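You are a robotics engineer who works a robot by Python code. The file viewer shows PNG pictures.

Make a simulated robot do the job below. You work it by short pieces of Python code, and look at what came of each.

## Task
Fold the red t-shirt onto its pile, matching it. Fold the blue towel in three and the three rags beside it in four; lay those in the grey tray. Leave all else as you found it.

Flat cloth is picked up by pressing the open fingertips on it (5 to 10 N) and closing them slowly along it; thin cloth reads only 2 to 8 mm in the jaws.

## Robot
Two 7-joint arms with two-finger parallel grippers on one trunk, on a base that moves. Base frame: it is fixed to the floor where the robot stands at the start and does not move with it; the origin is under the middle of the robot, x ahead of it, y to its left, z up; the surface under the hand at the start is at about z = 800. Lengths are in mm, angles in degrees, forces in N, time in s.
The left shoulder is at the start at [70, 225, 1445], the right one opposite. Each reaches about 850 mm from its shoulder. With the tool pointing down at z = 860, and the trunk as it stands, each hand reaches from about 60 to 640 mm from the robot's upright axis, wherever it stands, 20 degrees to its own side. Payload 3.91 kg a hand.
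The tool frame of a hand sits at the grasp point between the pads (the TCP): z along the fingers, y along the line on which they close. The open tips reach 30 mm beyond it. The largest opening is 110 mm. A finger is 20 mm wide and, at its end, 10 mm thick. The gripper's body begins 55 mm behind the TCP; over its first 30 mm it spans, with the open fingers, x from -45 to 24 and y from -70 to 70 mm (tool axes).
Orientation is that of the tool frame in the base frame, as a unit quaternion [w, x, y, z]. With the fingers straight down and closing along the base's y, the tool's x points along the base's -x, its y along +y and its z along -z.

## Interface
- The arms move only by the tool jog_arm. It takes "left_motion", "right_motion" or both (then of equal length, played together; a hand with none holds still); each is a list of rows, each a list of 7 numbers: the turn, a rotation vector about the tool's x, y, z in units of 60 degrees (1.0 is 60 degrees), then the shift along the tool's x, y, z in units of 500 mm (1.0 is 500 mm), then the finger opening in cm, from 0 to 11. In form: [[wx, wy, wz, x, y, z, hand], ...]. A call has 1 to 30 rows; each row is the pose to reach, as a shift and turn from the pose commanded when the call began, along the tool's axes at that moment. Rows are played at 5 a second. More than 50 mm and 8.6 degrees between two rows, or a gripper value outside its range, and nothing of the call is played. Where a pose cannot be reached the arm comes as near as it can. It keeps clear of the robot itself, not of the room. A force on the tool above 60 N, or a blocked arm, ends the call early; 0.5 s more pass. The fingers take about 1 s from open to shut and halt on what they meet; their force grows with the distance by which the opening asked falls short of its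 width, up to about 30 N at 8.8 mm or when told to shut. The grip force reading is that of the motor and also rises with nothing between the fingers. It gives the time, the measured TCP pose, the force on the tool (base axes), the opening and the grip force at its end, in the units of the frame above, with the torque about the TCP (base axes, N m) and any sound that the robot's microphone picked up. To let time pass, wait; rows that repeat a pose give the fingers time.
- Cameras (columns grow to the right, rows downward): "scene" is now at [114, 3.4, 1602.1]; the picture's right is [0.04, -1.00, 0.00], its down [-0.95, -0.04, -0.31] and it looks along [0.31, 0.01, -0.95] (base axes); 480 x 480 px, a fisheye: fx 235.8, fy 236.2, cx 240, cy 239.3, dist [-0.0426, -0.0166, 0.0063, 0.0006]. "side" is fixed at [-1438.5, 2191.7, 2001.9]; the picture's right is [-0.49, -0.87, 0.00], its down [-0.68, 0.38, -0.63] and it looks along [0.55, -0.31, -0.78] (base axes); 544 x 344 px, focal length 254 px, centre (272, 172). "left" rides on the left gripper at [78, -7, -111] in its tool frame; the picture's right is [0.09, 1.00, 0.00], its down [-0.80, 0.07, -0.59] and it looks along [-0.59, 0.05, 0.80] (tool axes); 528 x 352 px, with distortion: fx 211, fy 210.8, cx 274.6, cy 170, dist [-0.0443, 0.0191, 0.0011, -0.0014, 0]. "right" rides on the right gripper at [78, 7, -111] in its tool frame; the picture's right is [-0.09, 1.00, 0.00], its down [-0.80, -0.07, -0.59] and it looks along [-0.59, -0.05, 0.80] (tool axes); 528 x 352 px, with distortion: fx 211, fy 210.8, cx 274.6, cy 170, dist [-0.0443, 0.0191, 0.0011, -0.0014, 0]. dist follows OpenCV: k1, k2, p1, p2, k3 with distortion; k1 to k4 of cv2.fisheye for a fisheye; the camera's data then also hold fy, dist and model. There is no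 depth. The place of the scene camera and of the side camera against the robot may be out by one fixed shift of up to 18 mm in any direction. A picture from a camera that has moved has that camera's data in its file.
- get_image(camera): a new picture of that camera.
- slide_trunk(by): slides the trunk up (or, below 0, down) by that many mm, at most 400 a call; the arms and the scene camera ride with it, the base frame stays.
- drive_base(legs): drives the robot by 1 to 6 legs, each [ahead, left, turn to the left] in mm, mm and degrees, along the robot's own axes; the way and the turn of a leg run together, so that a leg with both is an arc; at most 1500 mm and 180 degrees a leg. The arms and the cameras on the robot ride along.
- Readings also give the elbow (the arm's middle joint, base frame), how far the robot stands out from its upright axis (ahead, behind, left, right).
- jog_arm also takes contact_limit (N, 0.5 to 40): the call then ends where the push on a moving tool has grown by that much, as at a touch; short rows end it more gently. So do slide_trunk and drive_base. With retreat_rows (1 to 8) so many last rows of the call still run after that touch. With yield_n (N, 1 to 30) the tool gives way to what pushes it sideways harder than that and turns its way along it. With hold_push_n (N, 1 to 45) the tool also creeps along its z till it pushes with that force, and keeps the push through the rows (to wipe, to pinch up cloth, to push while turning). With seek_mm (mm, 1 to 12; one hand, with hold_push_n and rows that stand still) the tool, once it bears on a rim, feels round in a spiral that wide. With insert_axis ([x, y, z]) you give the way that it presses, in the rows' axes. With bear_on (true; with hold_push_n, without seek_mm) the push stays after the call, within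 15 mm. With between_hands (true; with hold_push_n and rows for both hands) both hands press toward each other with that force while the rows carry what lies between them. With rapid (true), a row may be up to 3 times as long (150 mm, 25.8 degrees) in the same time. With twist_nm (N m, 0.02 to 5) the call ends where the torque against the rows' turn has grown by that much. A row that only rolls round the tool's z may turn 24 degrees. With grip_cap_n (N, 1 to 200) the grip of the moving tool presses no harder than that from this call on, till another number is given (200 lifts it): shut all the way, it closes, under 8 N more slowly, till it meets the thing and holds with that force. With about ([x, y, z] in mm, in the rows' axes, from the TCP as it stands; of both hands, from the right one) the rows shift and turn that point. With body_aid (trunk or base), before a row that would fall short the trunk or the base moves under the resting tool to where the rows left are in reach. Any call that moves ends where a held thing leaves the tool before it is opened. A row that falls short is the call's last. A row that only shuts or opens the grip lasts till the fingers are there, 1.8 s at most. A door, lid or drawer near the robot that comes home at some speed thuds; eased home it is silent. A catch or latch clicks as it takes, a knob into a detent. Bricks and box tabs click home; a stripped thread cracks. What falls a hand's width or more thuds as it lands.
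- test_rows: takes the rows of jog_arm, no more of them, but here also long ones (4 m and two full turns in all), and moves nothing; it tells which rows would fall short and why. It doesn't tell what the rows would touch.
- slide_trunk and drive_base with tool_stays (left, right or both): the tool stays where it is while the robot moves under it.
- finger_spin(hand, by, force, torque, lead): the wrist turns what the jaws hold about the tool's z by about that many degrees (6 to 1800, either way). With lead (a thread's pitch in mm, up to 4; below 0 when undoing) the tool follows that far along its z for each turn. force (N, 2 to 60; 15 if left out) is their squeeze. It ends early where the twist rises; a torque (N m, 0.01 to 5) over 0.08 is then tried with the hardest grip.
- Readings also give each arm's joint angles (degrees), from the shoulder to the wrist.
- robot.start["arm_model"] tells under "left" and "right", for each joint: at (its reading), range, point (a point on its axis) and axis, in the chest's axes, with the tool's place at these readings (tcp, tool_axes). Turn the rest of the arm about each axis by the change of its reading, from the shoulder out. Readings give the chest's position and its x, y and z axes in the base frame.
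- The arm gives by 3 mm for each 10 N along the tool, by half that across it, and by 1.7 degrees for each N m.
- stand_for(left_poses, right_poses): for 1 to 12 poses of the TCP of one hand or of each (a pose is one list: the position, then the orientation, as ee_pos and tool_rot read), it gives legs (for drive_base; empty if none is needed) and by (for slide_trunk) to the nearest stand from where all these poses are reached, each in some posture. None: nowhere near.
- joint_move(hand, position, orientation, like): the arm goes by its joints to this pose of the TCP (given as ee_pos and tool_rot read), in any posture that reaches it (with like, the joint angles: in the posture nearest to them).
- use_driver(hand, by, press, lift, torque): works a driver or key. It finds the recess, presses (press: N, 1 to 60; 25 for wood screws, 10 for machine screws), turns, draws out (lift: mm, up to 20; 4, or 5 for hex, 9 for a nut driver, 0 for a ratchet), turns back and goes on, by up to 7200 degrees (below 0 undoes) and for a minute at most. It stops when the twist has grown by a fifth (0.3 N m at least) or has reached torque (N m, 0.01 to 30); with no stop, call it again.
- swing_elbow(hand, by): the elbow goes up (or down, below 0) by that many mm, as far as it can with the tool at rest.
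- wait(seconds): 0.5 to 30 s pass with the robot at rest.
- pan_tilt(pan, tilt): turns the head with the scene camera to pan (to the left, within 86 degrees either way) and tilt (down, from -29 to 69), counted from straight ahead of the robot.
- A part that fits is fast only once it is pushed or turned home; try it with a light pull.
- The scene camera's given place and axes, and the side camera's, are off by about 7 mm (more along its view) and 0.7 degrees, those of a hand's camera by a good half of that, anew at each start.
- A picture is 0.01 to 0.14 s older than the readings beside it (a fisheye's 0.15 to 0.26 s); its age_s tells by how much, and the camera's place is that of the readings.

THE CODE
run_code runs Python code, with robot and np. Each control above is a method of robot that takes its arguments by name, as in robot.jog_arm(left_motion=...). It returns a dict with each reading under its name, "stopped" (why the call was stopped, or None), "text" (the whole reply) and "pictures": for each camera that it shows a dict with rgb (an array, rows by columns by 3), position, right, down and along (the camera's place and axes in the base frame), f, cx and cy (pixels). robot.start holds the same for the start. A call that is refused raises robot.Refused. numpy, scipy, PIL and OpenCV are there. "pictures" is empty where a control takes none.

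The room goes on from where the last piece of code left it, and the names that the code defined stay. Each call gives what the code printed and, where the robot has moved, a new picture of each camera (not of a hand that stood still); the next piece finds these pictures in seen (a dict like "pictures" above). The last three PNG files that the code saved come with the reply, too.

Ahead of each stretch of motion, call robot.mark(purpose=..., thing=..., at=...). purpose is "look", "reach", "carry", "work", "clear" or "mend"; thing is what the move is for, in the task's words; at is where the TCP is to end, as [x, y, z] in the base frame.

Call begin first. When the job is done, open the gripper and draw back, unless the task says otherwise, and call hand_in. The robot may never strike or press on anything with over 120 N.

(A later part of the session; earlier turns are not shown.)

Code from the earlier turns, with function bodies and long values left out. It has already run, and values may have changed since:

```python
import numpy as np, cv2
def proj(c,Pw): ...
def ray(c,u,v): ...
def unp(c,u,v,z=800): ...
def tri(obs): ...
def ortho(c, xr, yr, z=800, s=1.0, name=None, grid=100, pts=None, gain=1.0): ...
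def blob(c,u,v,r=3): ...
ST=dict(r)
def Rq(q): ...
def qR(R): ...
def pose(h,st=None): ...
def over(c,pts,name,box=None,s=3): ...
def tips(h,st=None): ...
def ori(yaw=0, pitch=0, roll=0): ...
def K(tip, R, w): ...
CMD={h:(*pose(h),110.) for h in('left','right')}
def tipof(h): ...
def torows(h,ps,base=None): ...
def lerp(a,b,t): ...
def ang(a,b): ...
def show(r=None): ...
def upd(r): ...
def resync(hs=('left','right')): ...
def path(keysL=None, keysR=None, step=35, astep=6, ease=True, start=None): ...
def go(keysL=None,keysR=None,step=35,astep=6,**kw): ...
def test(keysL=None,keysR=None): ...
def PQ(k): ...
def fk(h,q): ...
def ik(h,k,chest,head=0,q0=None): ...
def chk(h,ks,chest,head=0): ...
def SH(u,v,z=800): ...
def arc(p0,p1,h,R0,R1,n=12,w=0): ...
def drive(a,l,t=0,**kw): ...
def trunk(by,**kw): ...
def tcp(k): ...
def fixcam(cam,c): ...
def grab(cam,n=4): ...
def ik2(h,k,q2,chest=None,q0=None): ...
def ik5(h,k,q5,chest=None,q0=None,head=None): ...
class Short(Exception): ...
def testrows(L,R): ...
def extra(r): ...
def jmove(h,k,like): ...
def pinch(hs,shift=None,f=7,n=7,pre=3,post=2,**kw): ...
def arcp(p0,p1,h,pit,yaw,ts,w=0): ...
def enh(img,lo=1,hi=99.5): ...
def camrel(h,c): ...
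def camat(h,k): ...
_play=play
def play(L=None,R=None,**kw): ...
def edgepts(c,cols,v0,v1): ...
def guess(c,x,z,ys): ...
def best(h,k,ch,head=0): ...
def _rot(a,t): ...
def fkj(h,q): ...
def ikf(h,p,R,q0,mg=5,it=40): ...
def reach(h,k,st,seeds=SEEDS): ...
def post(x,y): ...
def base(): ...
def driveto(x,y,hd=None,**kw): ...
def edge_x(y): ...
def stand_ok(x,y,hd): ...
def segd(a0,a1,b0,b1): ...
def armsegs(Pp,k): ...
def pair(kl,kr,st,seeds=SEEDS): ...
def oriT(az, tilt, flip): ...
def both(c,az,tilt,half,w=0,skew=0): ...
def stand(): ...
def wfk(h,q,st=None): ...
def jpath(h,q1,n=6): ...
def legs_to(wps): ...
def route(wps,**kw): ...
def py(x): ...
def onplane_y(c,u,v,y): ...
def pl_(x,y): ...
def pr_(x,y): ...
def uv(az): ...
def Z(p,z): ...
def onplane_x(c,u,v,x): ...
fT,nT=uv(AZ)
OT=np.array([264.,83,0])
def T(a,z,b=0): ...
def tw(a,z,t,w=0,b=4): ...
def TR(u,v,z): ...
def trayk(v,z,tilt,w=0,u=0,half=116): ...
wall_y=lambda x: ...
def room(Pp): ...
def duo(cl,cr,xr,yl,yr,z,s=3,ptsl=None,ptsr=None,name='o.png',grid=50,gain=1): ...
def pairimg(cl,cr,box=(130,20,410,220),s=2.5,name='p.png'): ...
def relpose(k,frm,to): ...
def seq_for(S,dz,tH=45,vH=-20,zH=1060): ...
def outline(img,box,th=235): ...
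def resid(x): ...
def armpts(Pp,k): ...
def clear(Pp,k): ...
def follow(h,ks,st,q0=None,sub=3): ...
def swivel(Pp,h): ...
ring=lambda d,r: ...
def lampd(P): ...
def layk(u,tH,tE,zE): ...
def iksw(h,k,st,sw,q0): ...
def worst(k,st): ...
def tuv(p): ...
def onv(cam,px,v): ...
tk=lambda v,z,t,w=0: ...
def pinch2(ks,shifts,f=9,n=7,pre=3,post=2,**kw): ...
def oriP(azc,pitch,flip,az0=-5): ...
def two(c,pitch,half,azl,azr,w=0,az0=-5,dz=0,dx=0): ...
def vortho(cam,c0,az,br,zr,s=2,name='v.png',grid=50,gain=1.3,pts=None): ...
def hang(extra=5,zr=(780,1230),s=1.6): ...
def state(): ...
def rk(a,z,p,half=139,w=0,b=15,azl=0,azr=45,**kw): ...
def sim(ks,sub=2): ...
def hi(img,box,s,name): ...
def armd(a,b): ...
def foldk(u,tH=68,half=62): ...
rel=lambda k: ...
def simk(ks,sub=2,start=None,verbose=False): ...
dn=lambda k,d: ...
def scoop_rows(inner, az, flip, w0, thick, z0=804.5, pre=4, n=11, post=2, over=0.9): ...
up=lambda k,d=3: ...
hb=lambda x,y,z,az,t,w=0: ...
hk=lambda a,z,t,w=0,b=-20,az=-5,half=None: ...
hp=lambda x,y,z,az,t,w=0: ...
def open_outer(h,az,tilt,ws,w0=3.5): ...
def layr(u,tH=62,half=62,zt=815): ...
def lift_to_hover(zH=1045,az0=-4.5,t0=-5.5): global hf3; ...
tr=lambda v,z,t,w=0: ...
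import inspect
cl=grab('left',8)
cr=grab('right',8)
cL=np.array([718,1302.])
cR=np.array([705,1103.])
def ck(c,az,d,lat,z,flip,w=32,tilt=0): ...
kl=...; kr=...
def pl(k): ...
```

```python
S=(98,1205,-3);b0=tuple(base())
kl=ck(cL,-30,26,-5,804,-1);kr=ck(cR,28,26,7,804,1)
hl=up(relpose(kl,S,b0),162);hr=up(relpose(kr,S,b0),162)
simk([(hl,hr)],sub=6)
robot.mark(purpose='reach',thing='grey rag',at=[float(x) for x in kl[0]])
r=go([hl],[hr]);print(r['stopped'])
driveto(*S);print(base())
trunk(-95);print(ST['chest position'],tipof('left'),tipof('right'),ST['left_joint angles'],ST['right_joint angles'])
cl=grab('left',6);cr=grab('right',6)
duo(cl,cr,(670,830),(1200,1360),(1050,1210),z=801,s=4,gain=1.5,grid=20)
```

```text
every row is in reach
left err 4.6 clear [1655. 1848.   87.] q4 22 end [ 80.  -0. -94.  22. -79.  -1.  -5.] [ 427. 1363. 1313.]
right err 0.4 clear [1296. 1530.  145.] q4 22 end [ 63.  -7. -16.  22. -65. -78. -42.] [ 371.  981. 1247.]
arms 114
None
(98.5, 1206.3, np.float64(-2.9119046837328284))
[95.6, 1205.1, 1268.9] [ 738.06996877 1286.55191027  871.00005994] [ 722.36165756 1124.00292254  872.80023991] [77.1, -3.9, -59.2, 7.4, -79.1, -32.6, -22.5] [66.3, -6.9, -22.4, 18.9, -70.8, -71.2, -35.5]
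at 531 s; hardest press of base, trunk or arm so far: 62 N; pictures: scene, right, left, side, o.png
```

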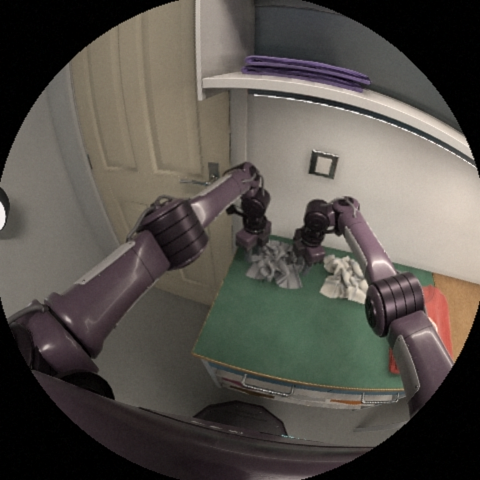

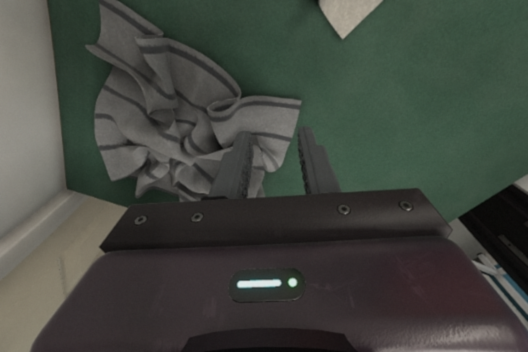

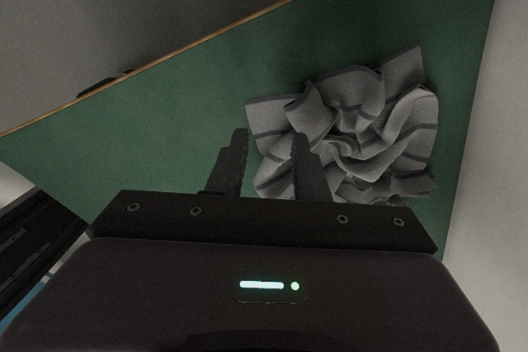

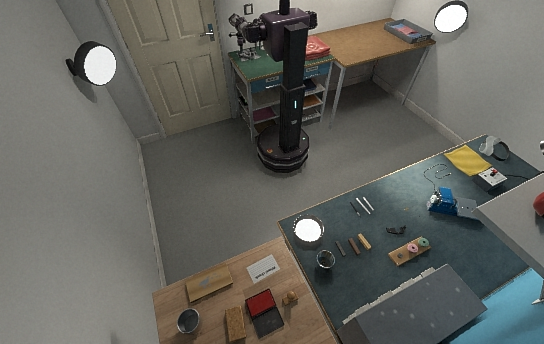

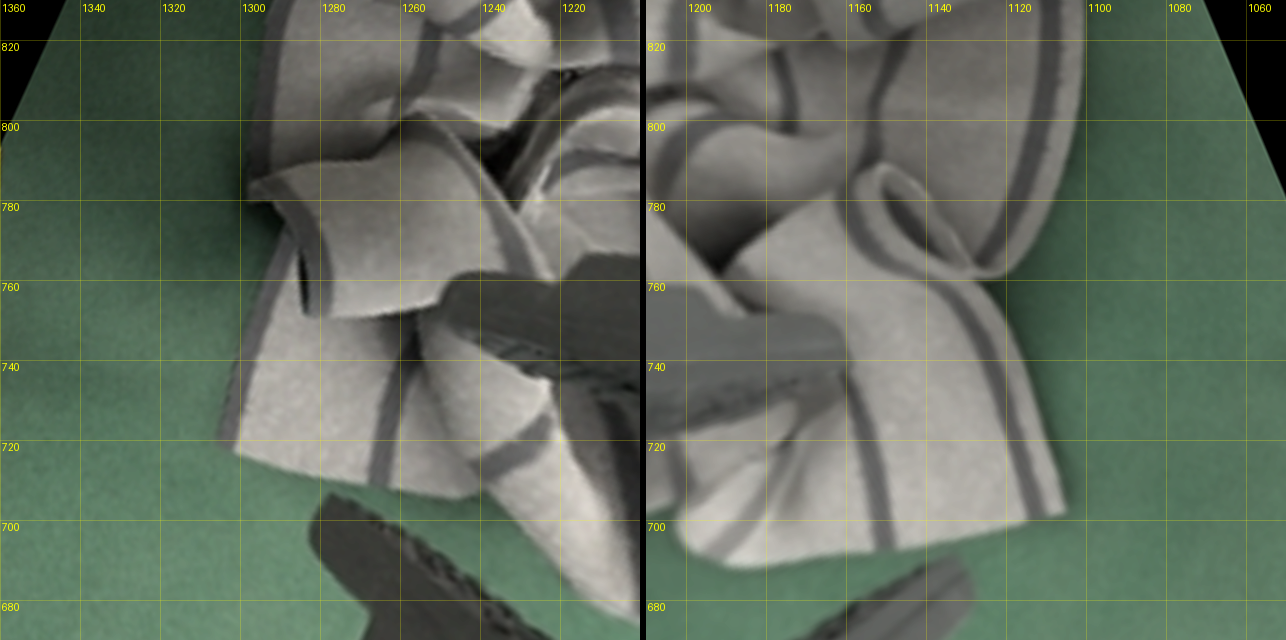

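```python
cL=np.array([718,1305.]);cR=np.array([702,1105.])
kl=ck(cL,-40,24,-3,805,-1,w=28);kr=ck(cR,20,24,8,805,1,w=28)
sh=lambda k,d:(k[0]+np.array(d,float),k[1],k[2])
ks=[(sh(kl,(-14,4,22)),sh(kr,(-8,-2,22))),(sh(kl,(-8,2,6)),sh(kr,(-3,0,6))),(sh(kl,(0,0,2)),sh(kr,(0,0,2)))]
simk(ks)
r=go([k[0] for k in ks],[k[1] for k in ks],step=20);print(r['stopped'],tipof('left'),tipof('right'),ST['left_ft_force'],ST['right_ft_force'])
cl=grab('left',6);cr=grab('right',6)
pairimg(cl,cr,box=(150,20,400,200),s=3)
for h in('left','right'):print(np.array(tips(h))[:,2].round(1))
```

```text
every row is in reach
left err 0.1 clear [1710. 1889.  234.] q4 22 end [ 58.  -1. -20.  22. -56. -70. -61.] [ 437. 1401. 1126.]
right err 0.4 clear [1301. 1550.  235.] q4 22 end [ 57.  -8. -18.  22. -44. -74. -53.] [ 411. 1010. 1123.]
arms 163
None [ 733.51664083 1287.49485582  805.70030007] [ 721.95083589 1120.73435492  805.60005996] [0.9, -0.3, -2.5] [-0.4, 0.2, 0.2]
[805.7 805.7 805.7 805.7 805.7 805.7 805.7 805.7]
[805.6 805.6 805.6 805.6 805.6 805.6 805.6 805.6]
at 533 s; hardest press of base, trunk or arm so far: 62 N; pictures: scene, right, left, side, p.png
```

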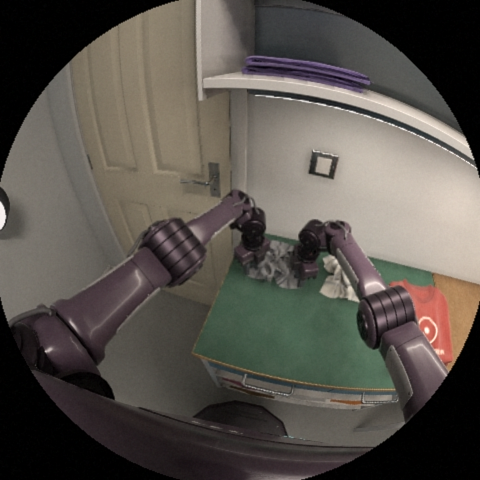

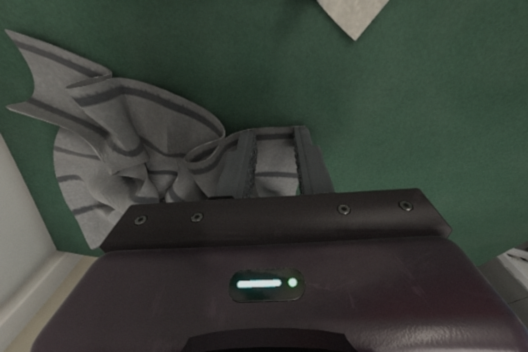

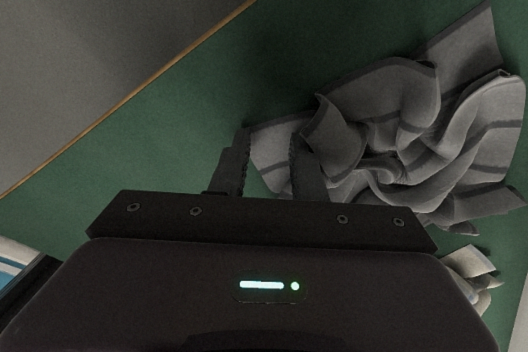

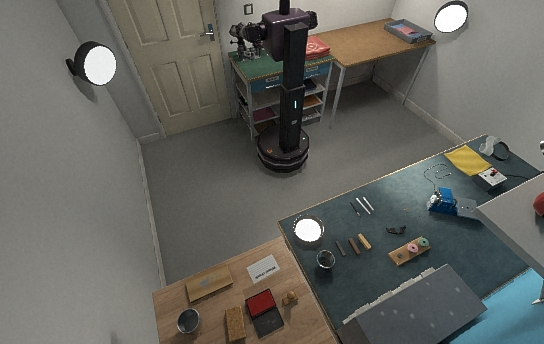

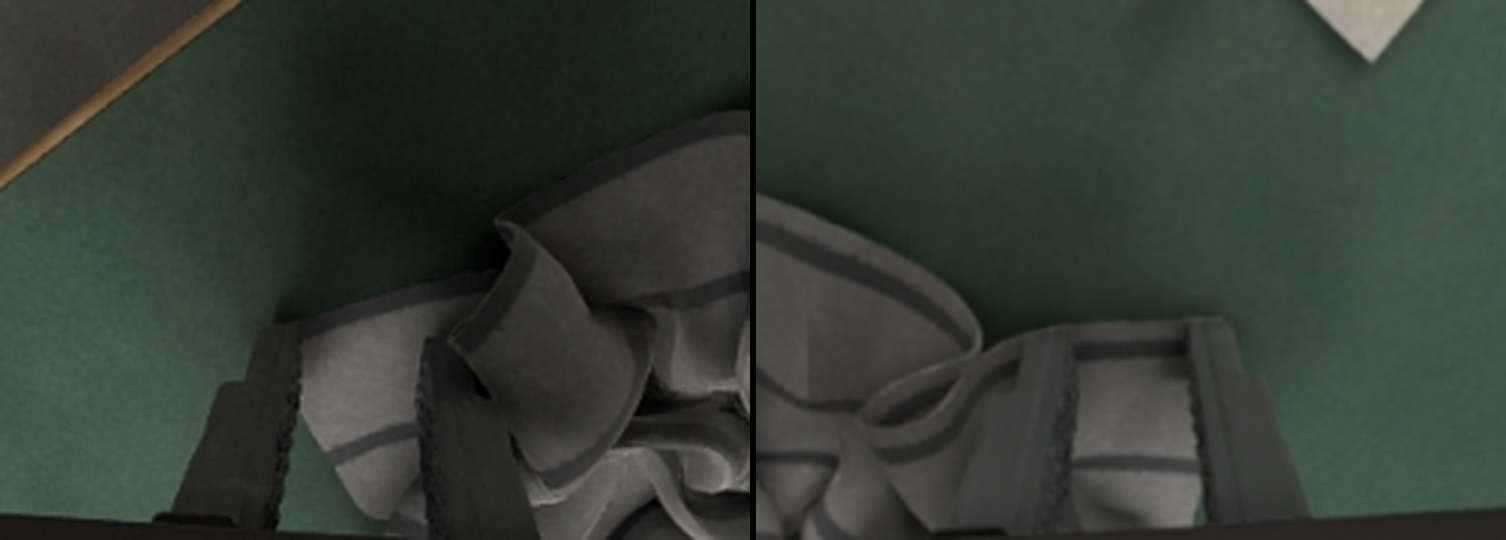

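```python
robot.mark(purpose='work',thing='grey rag',at=[float(x) for x in kl[0]])
r=pinch2({'left':dn(CMD['left'],1),'right':dn(CMD['right'],1)},{'left':(0,0,0),'right':(0,0,0)},f=10,n=8,pre=4)
print(r['stopped'],tipof('left'),tipof('right'),ST['left_width'],ST['right_width'],ST['left_ft_force'],ST['right_ft_force'])
cl=grab('left',6);cr=grab('right',6)
pairimg(cl,cr,box=(150,20,400,200),s=3)
```

```text
None [ 734.73021302 1286.3619862   801.50060006] [ 722.53094134 1120.8114025   802.20101974] 0.0 9.2 [1.6, -0.7, 9.4] [-0.8, 1.1, 9.8]
at 538 s; hardest press of base, trunk or arm so far: 62 N; pictures: scene, right, left, side, p.png
```

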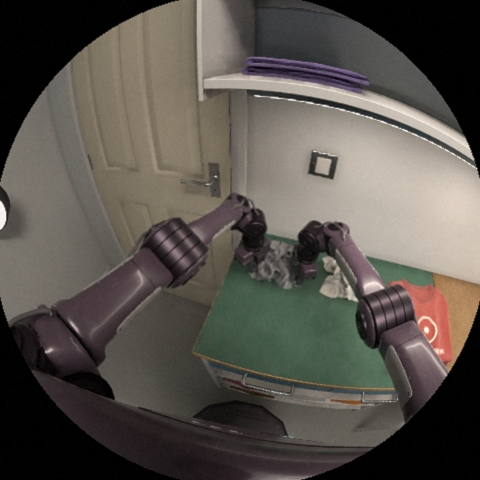

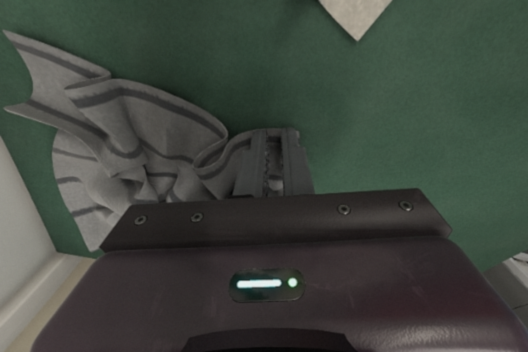

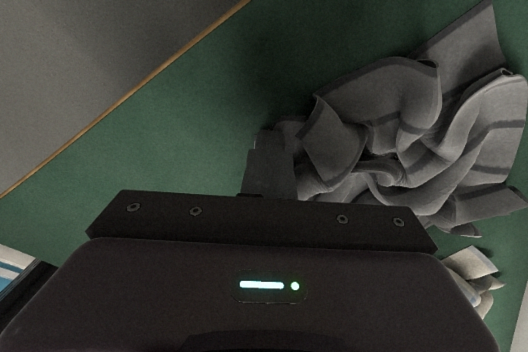

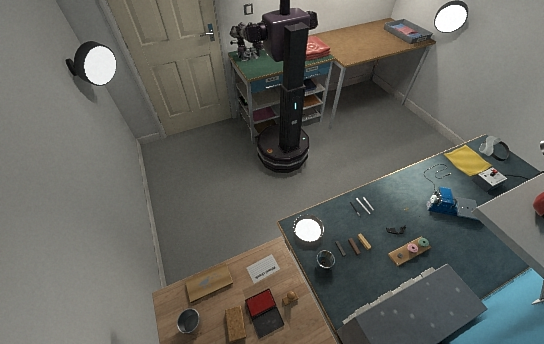

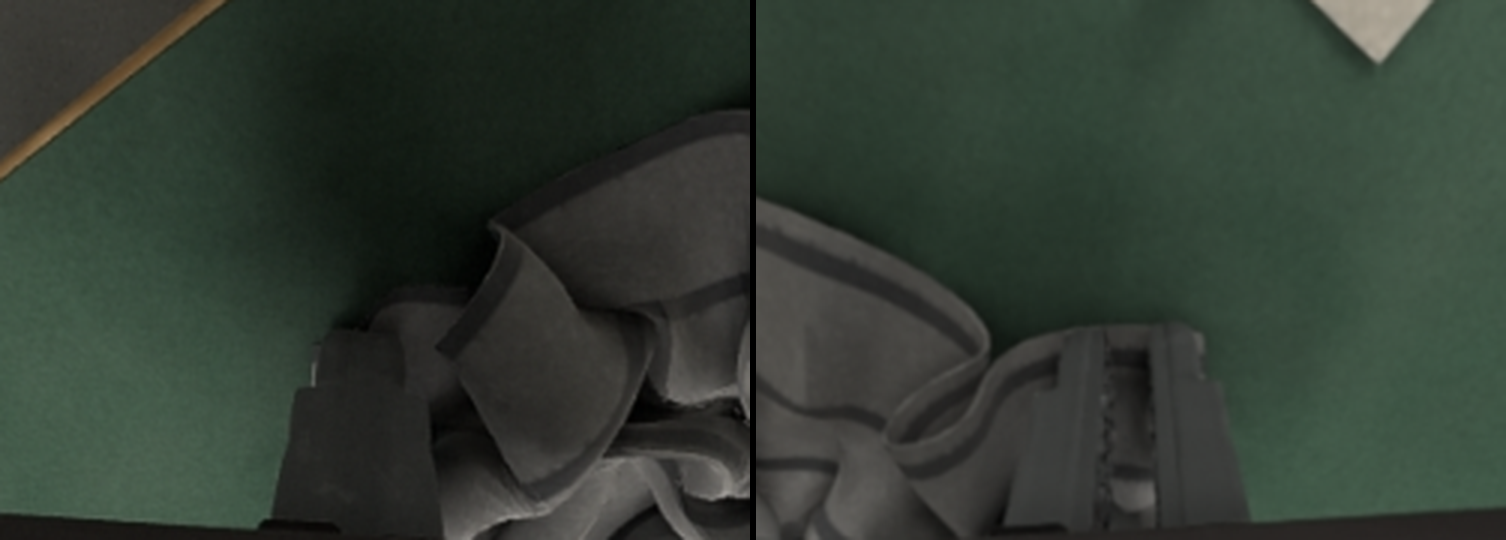

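```python
print(r['text'])
hi(cl['rgb'],(215,90,345,200),6,'a.png');hi(cr['rgb'],(215,90,345,200),6,'b.png')
```

```text
t: 538.4
left_ee_pos: [734.6, 1286.5, 831.5]
left_tool_rot: [0.003, 0.907, 0.421, 0.001]
left_ft_force: [1.6, -0.7, 9.4]
left_mean force: [1.5, 0.55, 9.62]
left_ft_torque: [-0.12, 0.22, -0.06]
left_width: 0.0
left_grasp_force: 23.6
left_joint angles: [69.2, -4.7, -37.4, 2.2, -58.6, -50.3, -56.0]
left_elbow: [452.0, 1375.0, 1179.0]
right_ee_pos: [722.3, 1120.9, 832.2]
right_tool_rot: [-0.001, 0.819, -0.574, 0.004]
right_ft_force: [-0.8, 1.1, 9.8]
right_mean force: [0.02, 0.1, 9.82]
right_ft_torque: [-0.23, 0.0, 0.09]
right_width: 9.2
right_grasp_force: 25.6
right_joint angles: [61.5, -8.2, -24.1, 14.2, -47.7, -66.8, -48.5]
right_elbow: [418.0, 1014.0, 1144.0]
left joints allow a turn about the tool's z of: [110.0, -230.0]
right joints allow a turn about the tool's z of: [190.0, -120.0]
trunk travel left (down, up): [-765.0, 175.0]
robot x, y, heading: [86.6, 1203.3, -2.9]
stands out: [700.0, 260.0, 290.0, 290.0]
chest position: [92.0, 1204.9, 1269.4]
chest axes: [[0.9987, -0.0512, -0.0026], [0.0512, 0.9987, 0.0001], [0.0026, -0.0003, 1.0]]
head pan, tilt: [15.0, 45.1]
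hardest press of base, trunk or arm so far: 62 N
stops so far: 2
at 538 s; hardest press of base, trunk or arm so far: 62 N; pictures: a.png, b.png
```

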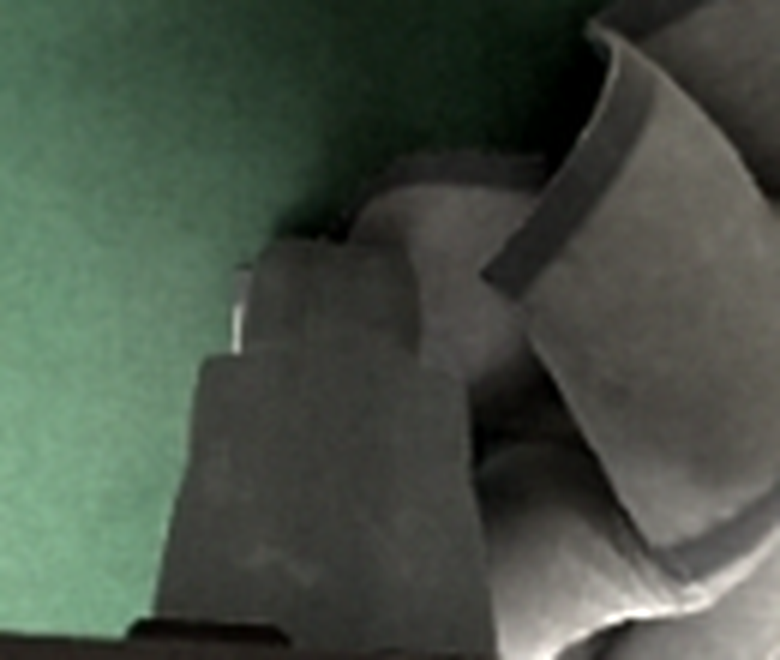

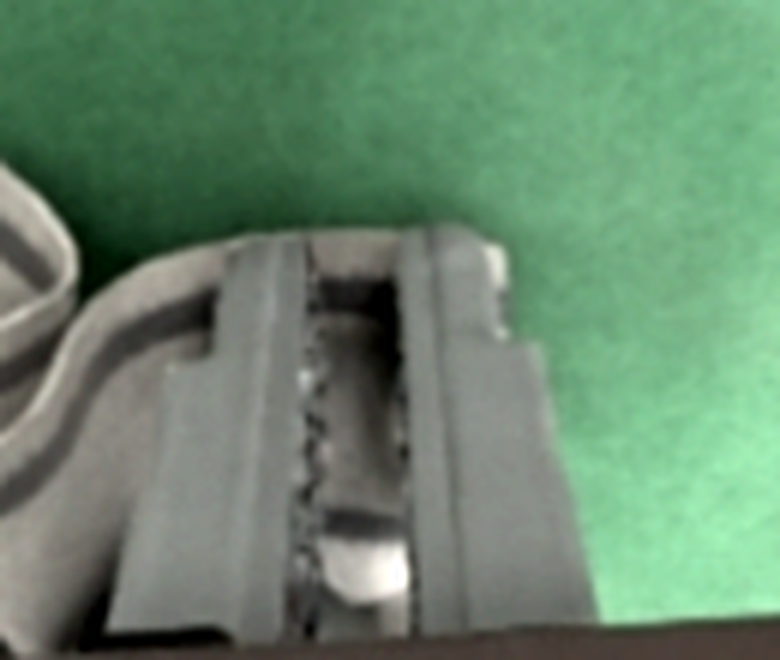

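```python
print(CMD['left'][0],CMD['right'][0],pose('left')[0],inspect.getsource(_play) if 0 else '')
robot.mark(purpose='mend',thing='grey rag',at=[690,1298,832])
pL=tipof('left');pR=tipof('right')
l0=K((pL[0],pL[1],800.2),oriT(-40,0,-1),0);r0=K((pR[0],pR[1],803),oriT(20,0,1),0)
L=[l0]+[sh(l0,np.array([-45,10,0])*t) for t in (.08,.22,.4,.6,.8,.94,1,1)]
R=[sh(r0,(0,0,z)) for z in (-1,0,0.5,1,2,4,7,10,12)]
r=play(L,R);print(r['stopped'],tipof('left'),tipof('right'),ST['left_width'],ST['right_width'],ST['left_ft_force'],ST['right_ft_force'])
cl=grab('left',6);cr=grab('right',6)
pairimg(cl,cr,box=(150,20,400,200),s=3)
```

```text
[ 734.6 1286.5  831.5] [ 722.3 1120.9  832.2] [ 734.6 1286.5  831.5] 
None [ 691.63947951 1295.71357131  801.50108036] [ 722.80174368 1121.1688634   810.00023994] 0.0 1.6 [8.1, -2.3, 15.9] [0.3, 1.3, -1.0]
at 541 s; hardest press of base, trunk or arm so far: 62 N; pictures: scene, right, left, side, p.png
```

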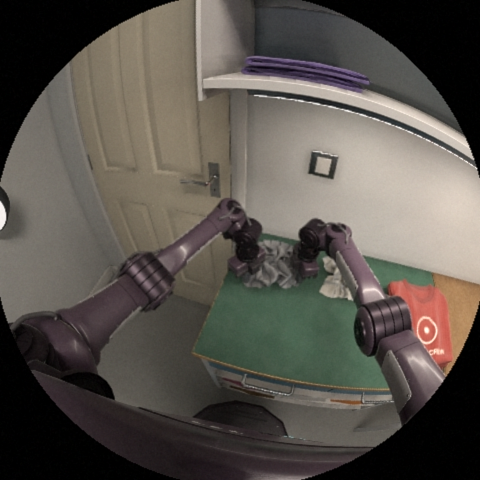

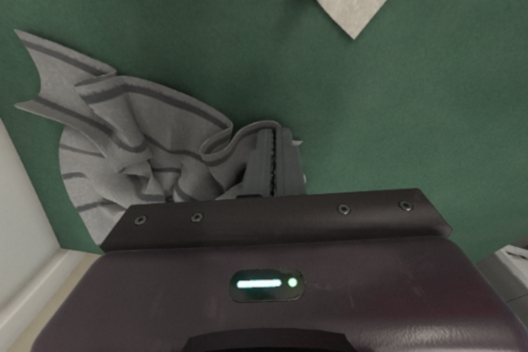

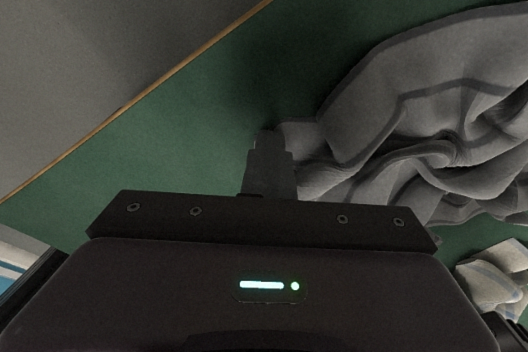

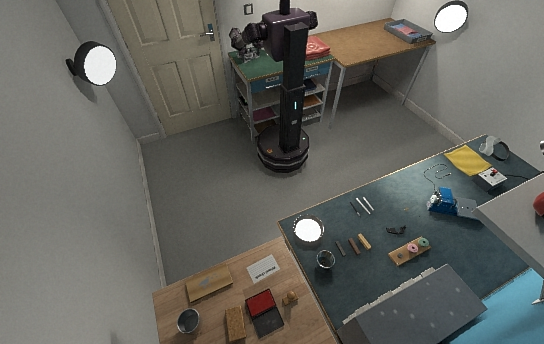

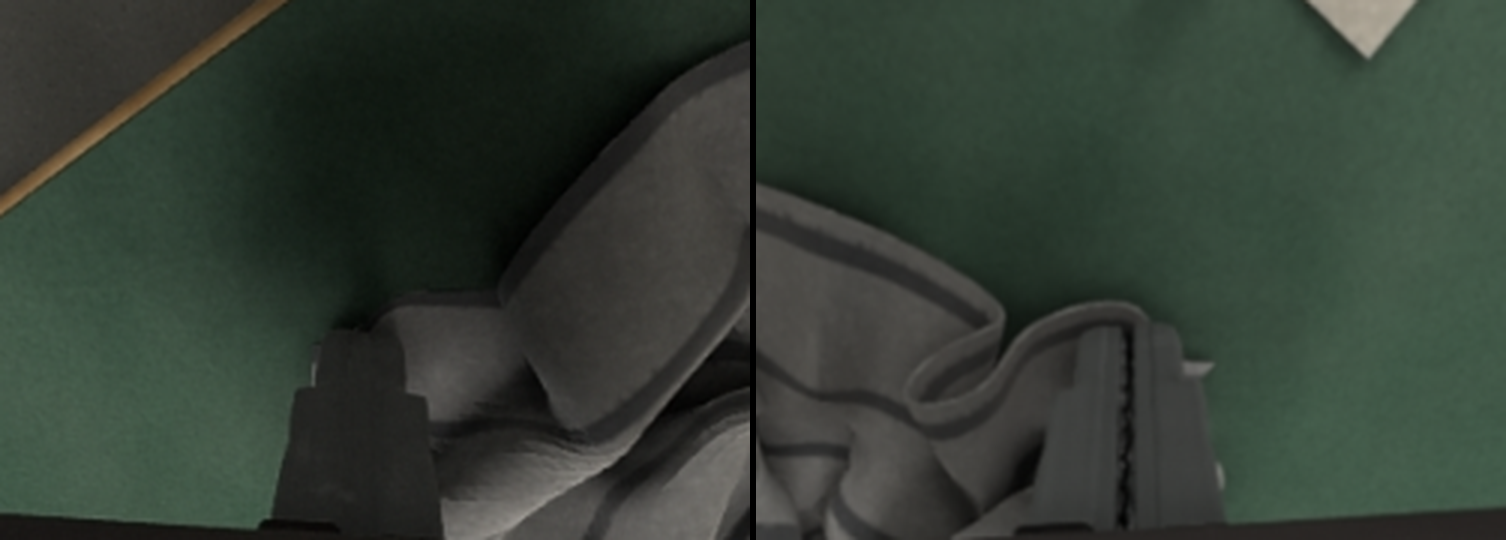

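```python
cs=grab('scene',6)
duo(cl,cs,(650,790),(1210,1350),(1210,1350),z=801,s=5,gain=1.7,grid=20,ptsl=tips('left'),ptsr=tips('left'))
```

```text
at 541 s; hardest press of base, trunk or arm so far: 62 N; pictures: o.png
```

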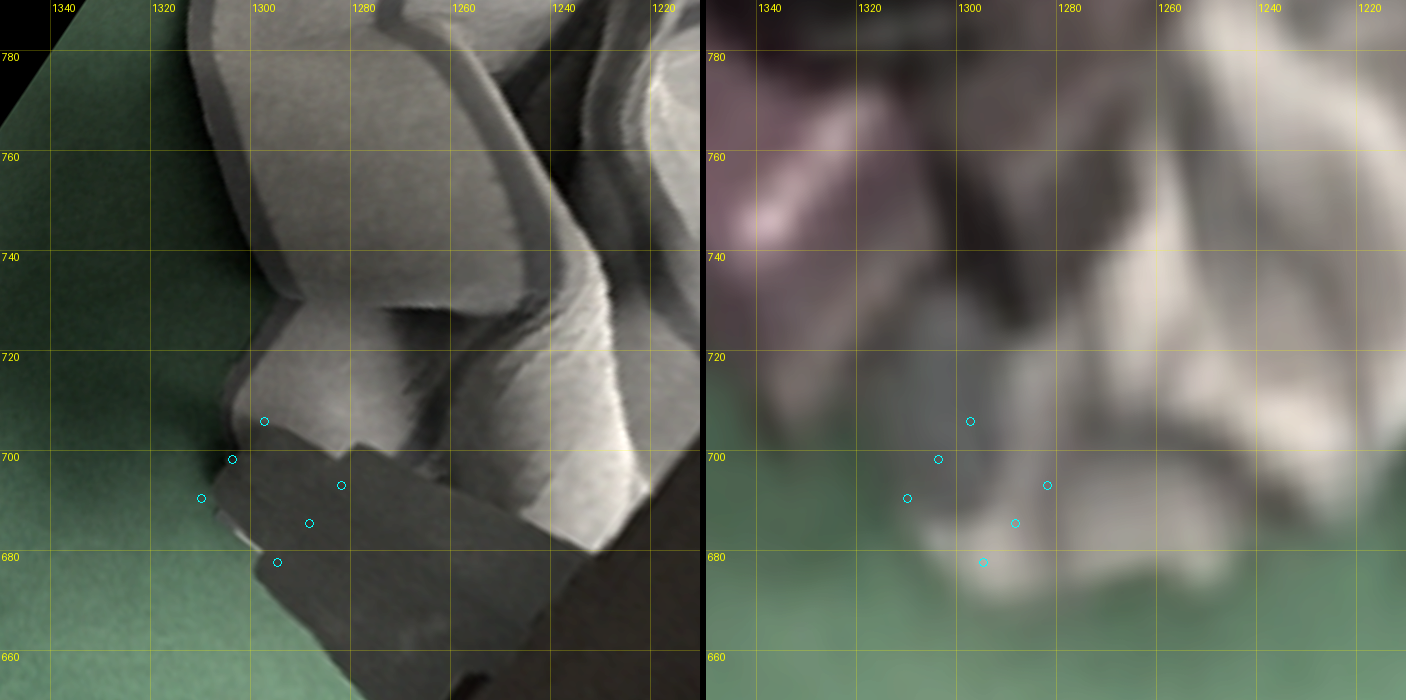

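```python
c0=np.array([683,1303.])
k1=K((691,1296,812),oriT(-40,0,-1),0);k2=ck(c0,-33,25,-2,817,-1,w=33)
r=go([k1,k2],None,step=10);print(r['stopped'],tipof('left'),ST['left_width'])
cl=grab('left',6)
ortho(cl,(650,790),(1210,1350),z=801,s=5,gain=1.7,grid=20,pts=tips('left'),name='a.png')
```

```text
left off by [-3.6  2.9 -7.3] 0.4
left tip [ 699.1 1290.7  809.7] z [-0.01  0.   -1.  ] w 32.9 gf 0.1 F [1.1, 1.2, -0.7] el [432.0, 1426.0, 1122.0] q [58, 5, -37, 32, -79, -57, -25]
right tip [ 723.  1121.5  809.1] z [-0.01  0.   -1.  ] w 1.6 gf 30.3 F [0.0, 1.5, -1.1] el [409.0, 1010.0, 1127.0] q [58, -8, -18, 22, -46, -74, -51]
t 543.5 base [86.6, 1203.3, -2.9] chest [95.5, 1205.4, 1269.2]
Traceback (most recent call last):
  File "code194", line 3, in <module>
    r=go([k1,k2],None,step=10);print(r['stopped'],tipof('left'),ST['left_width'])
  File "code7", line 68, in go
    L,R=path(keysL,keysR,step,astep);return play(L,R,**kw)
                                            ~~~~^^^^^^^^^^
  File "code32", line 5, in play
    r=_play(L,R,**kw)
  File "code15", line 28, in play
    if 'out of reach' in r['text'] or 'leant' in r['text'] or bad: show();raise Short('fell short')
                                                                          ^^^^^^^^^^^^^^^^^^^^^^^^^
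Short: fell short
at 543 s; hardest press of base, trunk or arm so far: 62 N; pictures: scene, left, side
```

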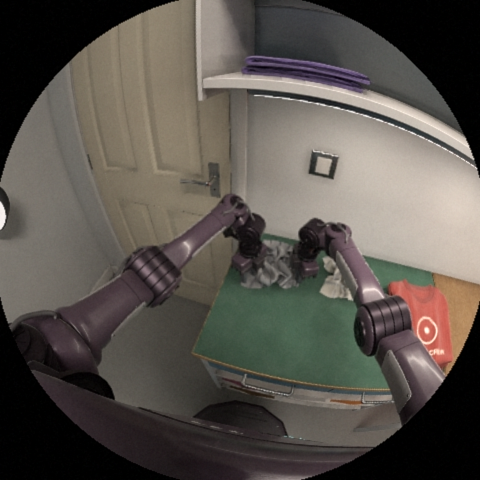

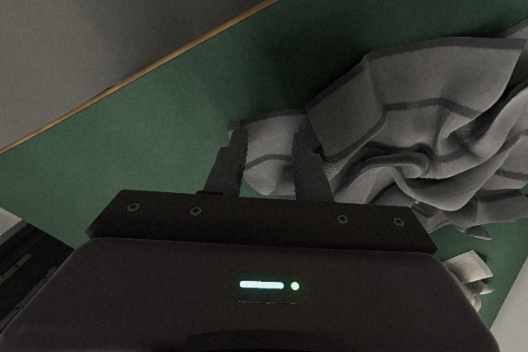

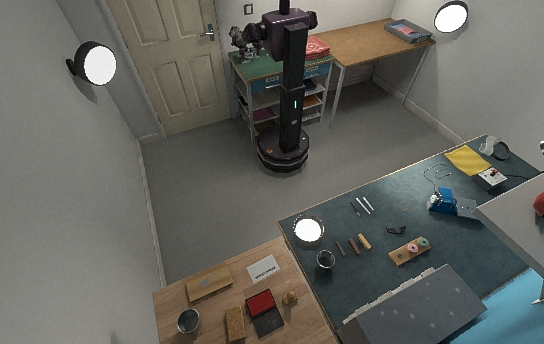

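```python
resync();print(CMD['left'][2],CMD['right'][2])
cl=grab('left',6)
ortho(cl,(650,790),(1210,1350),z=801,s=5,gain=1.7,grid=20,pts=tips('left'),name='a.png');hi(cl['rgb'],(215,90,345,200),6,'b.png')
```

```text
33.0 0.0
at 543 s; hardest press of base, trunk or arm so far: 62 N; pictures: a.png, b.png
```

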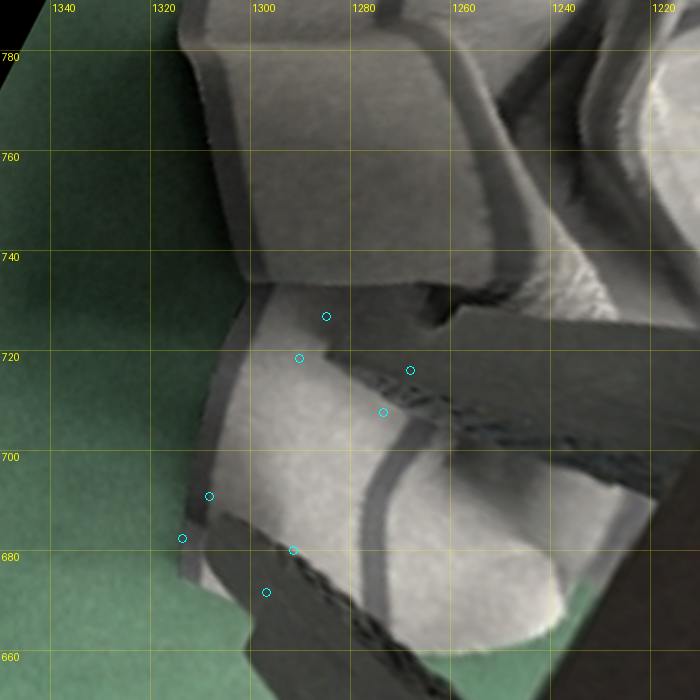

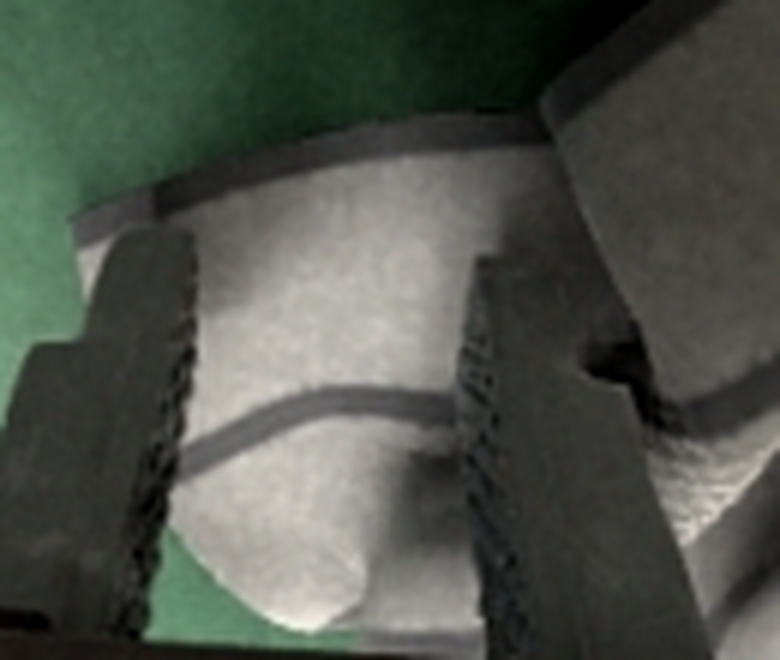

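```python
k=K((696,1293.5,804.5),oriT(-33,0,-1),33)
r=pinch2({'left':k},{'left':(0,0,0)},f=9,n=8,pre=4);print(r['stopped'],tipof('left'),ST['left_width'],ST['left_ft_force'],ST['right_width'])
cl=grab('left',6);hi(cl['rgb'],(215,90,345,200),6,'b.png')
```

```text
None [ 696.13503393 1293.79580162  801.60155969] 1.6 [-0.6, 2.6, 8.3] 1.6
at 547 s; hardest press of base, trunk or arm so far: 62 N; pictures: scene, left, side, b.png
```

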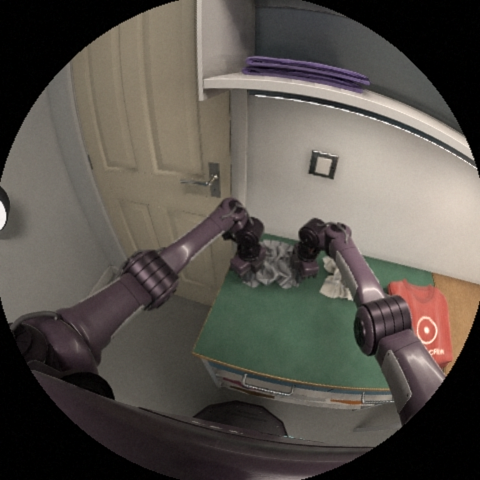

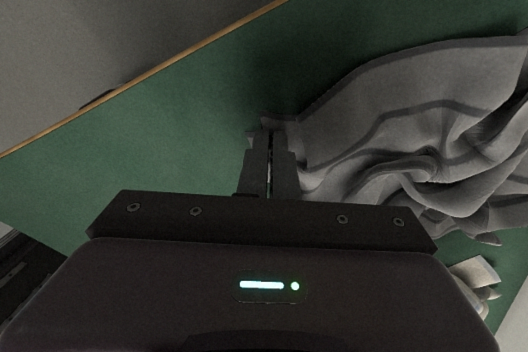

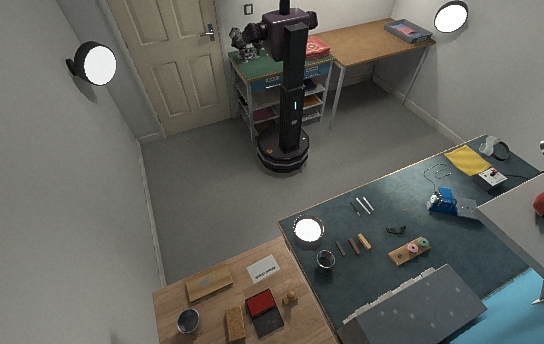

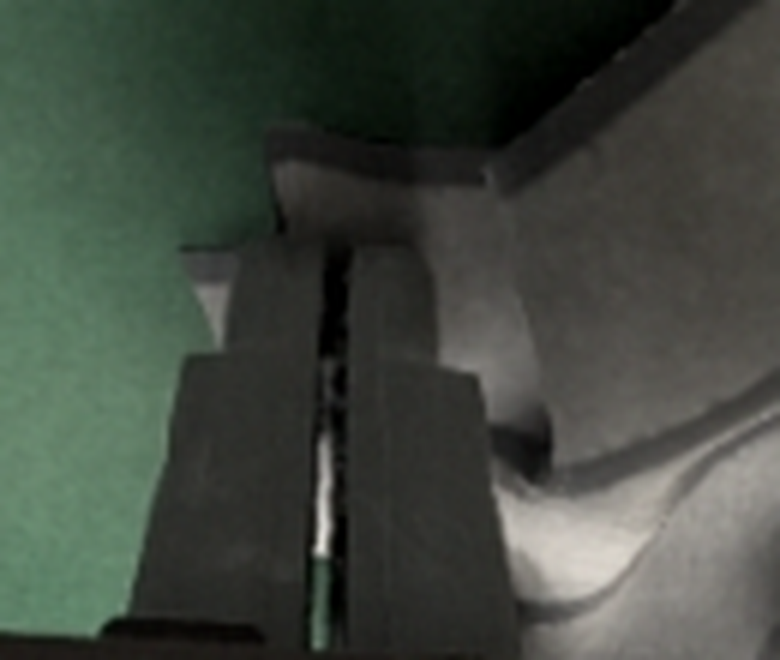

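```python
robot.mark(purpose='carry',thing='grey rag',at=[600,1200,1170])
r=trunk(172);print(tipof('left'),tipof('right'),ST['left_width'],ST['right_width'],base())
AZL,AZR=-25,10
c=(tipof('left')+tipof('right'))/2
ks=[two((c[0]-15,c[1]-2,1020),12,95,AZL,AZR+8,az0=-5,dx=-18),two((c[0]-40,c[1]-4,1090),35,106,AZL,AZR+3,dx=-8),two((c[0]-70,c[1]-8,1170),58,115,AZL,AZR)]
simk(ks,verbose=True)
```

```text
[ 695.72957668 1293.03857506  967.70059989] [ 723.78375406 1122.00503874  979.50077981] 1.6 1.6 (96.7, 1205.5, np.float64(-2.929071113433511))
every row is in reach
left err 0.3 clear [1687. 1892.  100.] q4 33 end [ 35.  54. -61. 125.  -3. -66. -40.] [ 302. 1653. 1292.]
     [ 55.   5. -39.  33. -76. -55. -27.] [ 431. 1429. 1286.] [1697. 1892.  115.]
     [ 35.   3.  -9.  66. -78. -83. -32.] [ 365. 1428. 1210.] [1699. 1900.  123.]
     [ 22.  22. -23. 102. -61. -72. -28.] [ 304. 1524. 1190.] [1693. 1907.  101.]
     [ 35.  54. -61. 125.  -3. -66. -40.] [ 302. 1653. 1292.] [1687. 1909.  118.]
right err 0.4 clear [1113. 1344.   96.] q4 22 end [ 54.  46. -78. 123. -21. -78.   3.] [ 324.  767. 1314.]
     [ 56.  -8. -17.  22. -41. -75. -57.] [ 411. 1013. 1295.] [1330. 1551.  115.]
     [ 38.  -1. -18.  61. -64. -83. -26.] [ 353.  980. 1219.] [1315. 1551.  123.]
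     [ 28.  17. -33.  99. -56. -79. -11.] [ 297.  892. 1193.] [1217. 1467.   96.]
     [ 54.  46. -78. 123. -21. -78.   3.] [ 324.  767. 1314.] [1113. 1344.  118.]
arms 172
at 550 s; hardest press of base, trunk or arm so far: 62 N; pictures: scene, right, left, side
```

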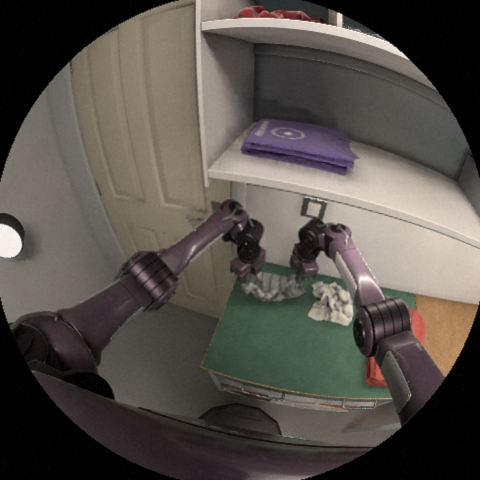

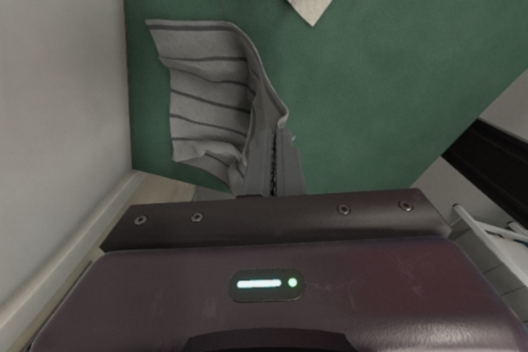

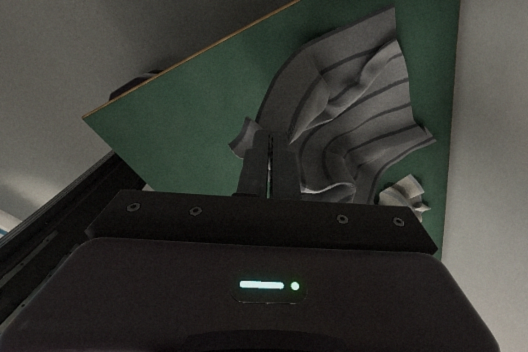

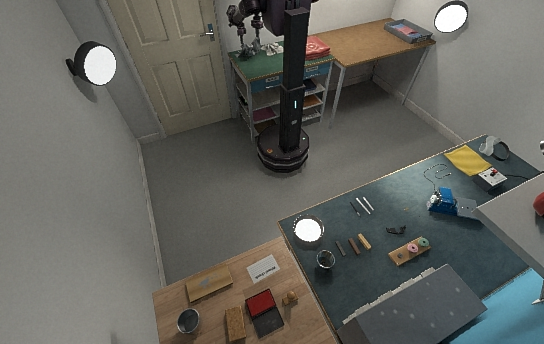

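```python
r=go([k[0] for k in ks],[k[1] for k in ks]);print(r['stopped'],tipof('left'),tipof('right'),ST['left_width'],ST['right_width'],ST['left_ft_force'],ST['right_ft_force'])
hang()
```

```text
None [ 649.28116181 1314.90114765 1171.59912796] [ 627.41591916 1083.65274492 1171.04714657] 1.6 1.6 [0.8, -0.7, -1.8] [-1.5, 1.8, 1.5]
at 557 s; hardest press of base, trunk or arm so far: 62 N; pictures: scene, right, left, side, v.png
```

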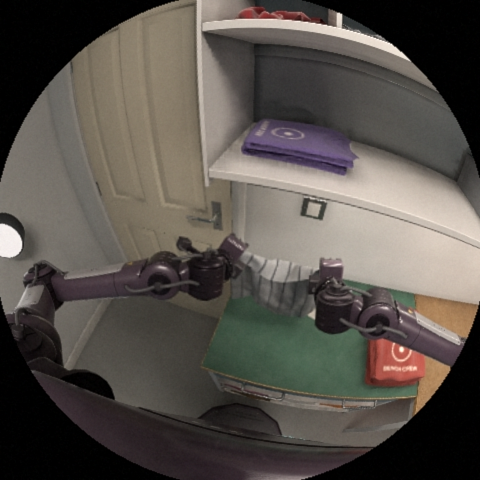

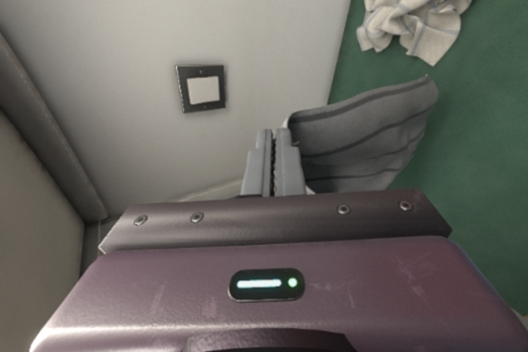

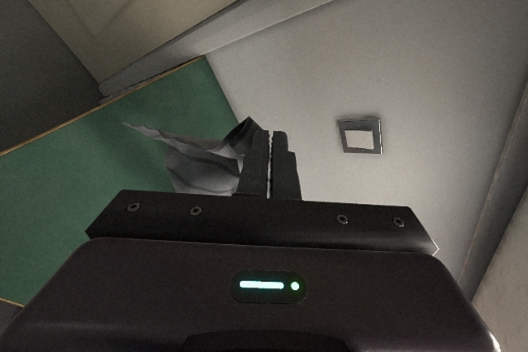

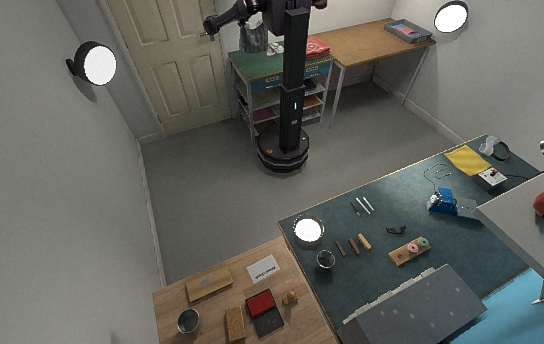

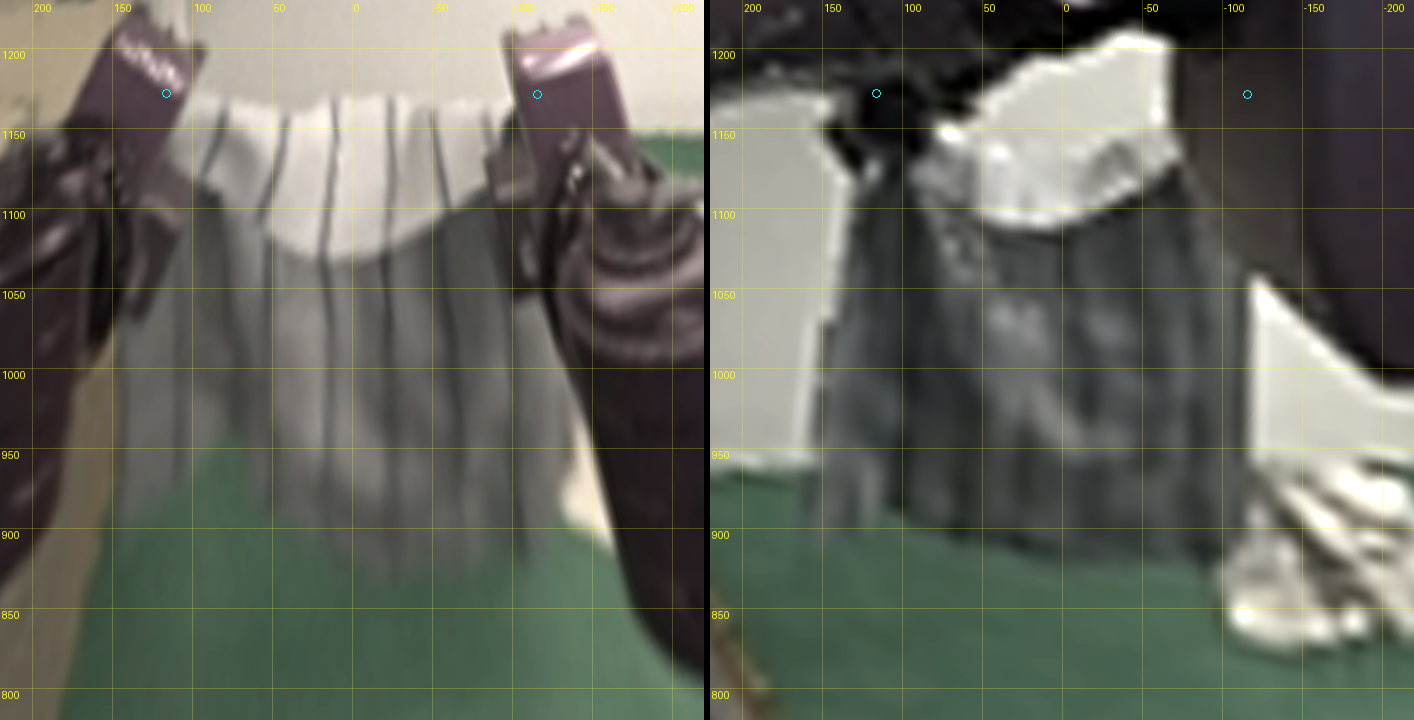

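```python
robot.mark(purpose='carry',thing='grey rag',at=[470,50,1170])
r=route([(-200,1000,-5),(-210,330,-5),(-70,100,-5)]);print(base(),tipof('left'),tipof('right'),ST['left_width'],ST['right_width'])
pan=robot.pan_tilt(pan=0,tilt=55);upd(pan)
hang()
print([( (tipof(h)-OT)@fT, (tipof(h)-OT)@nT) for h in('left','right')],OT)
```

```text
(-61.2, 105.2, np.float64(-4.956834820115246)) [ 498.28494519  194.88698094 1171.09913602] [ 468.31491724  -35.49136254 1171.22315116] 1.6 1.6
[(np.float64(222.90466130767382), np.float64(133.42211368047273)), (np.float64(213.25043738903656), np.float64(-98.83550547620364))] [264.  83.   0.]
at 569 s; hardest press of base, trunk or arm so far: 62 N; pictures: scene, right, left, side, v.png
```

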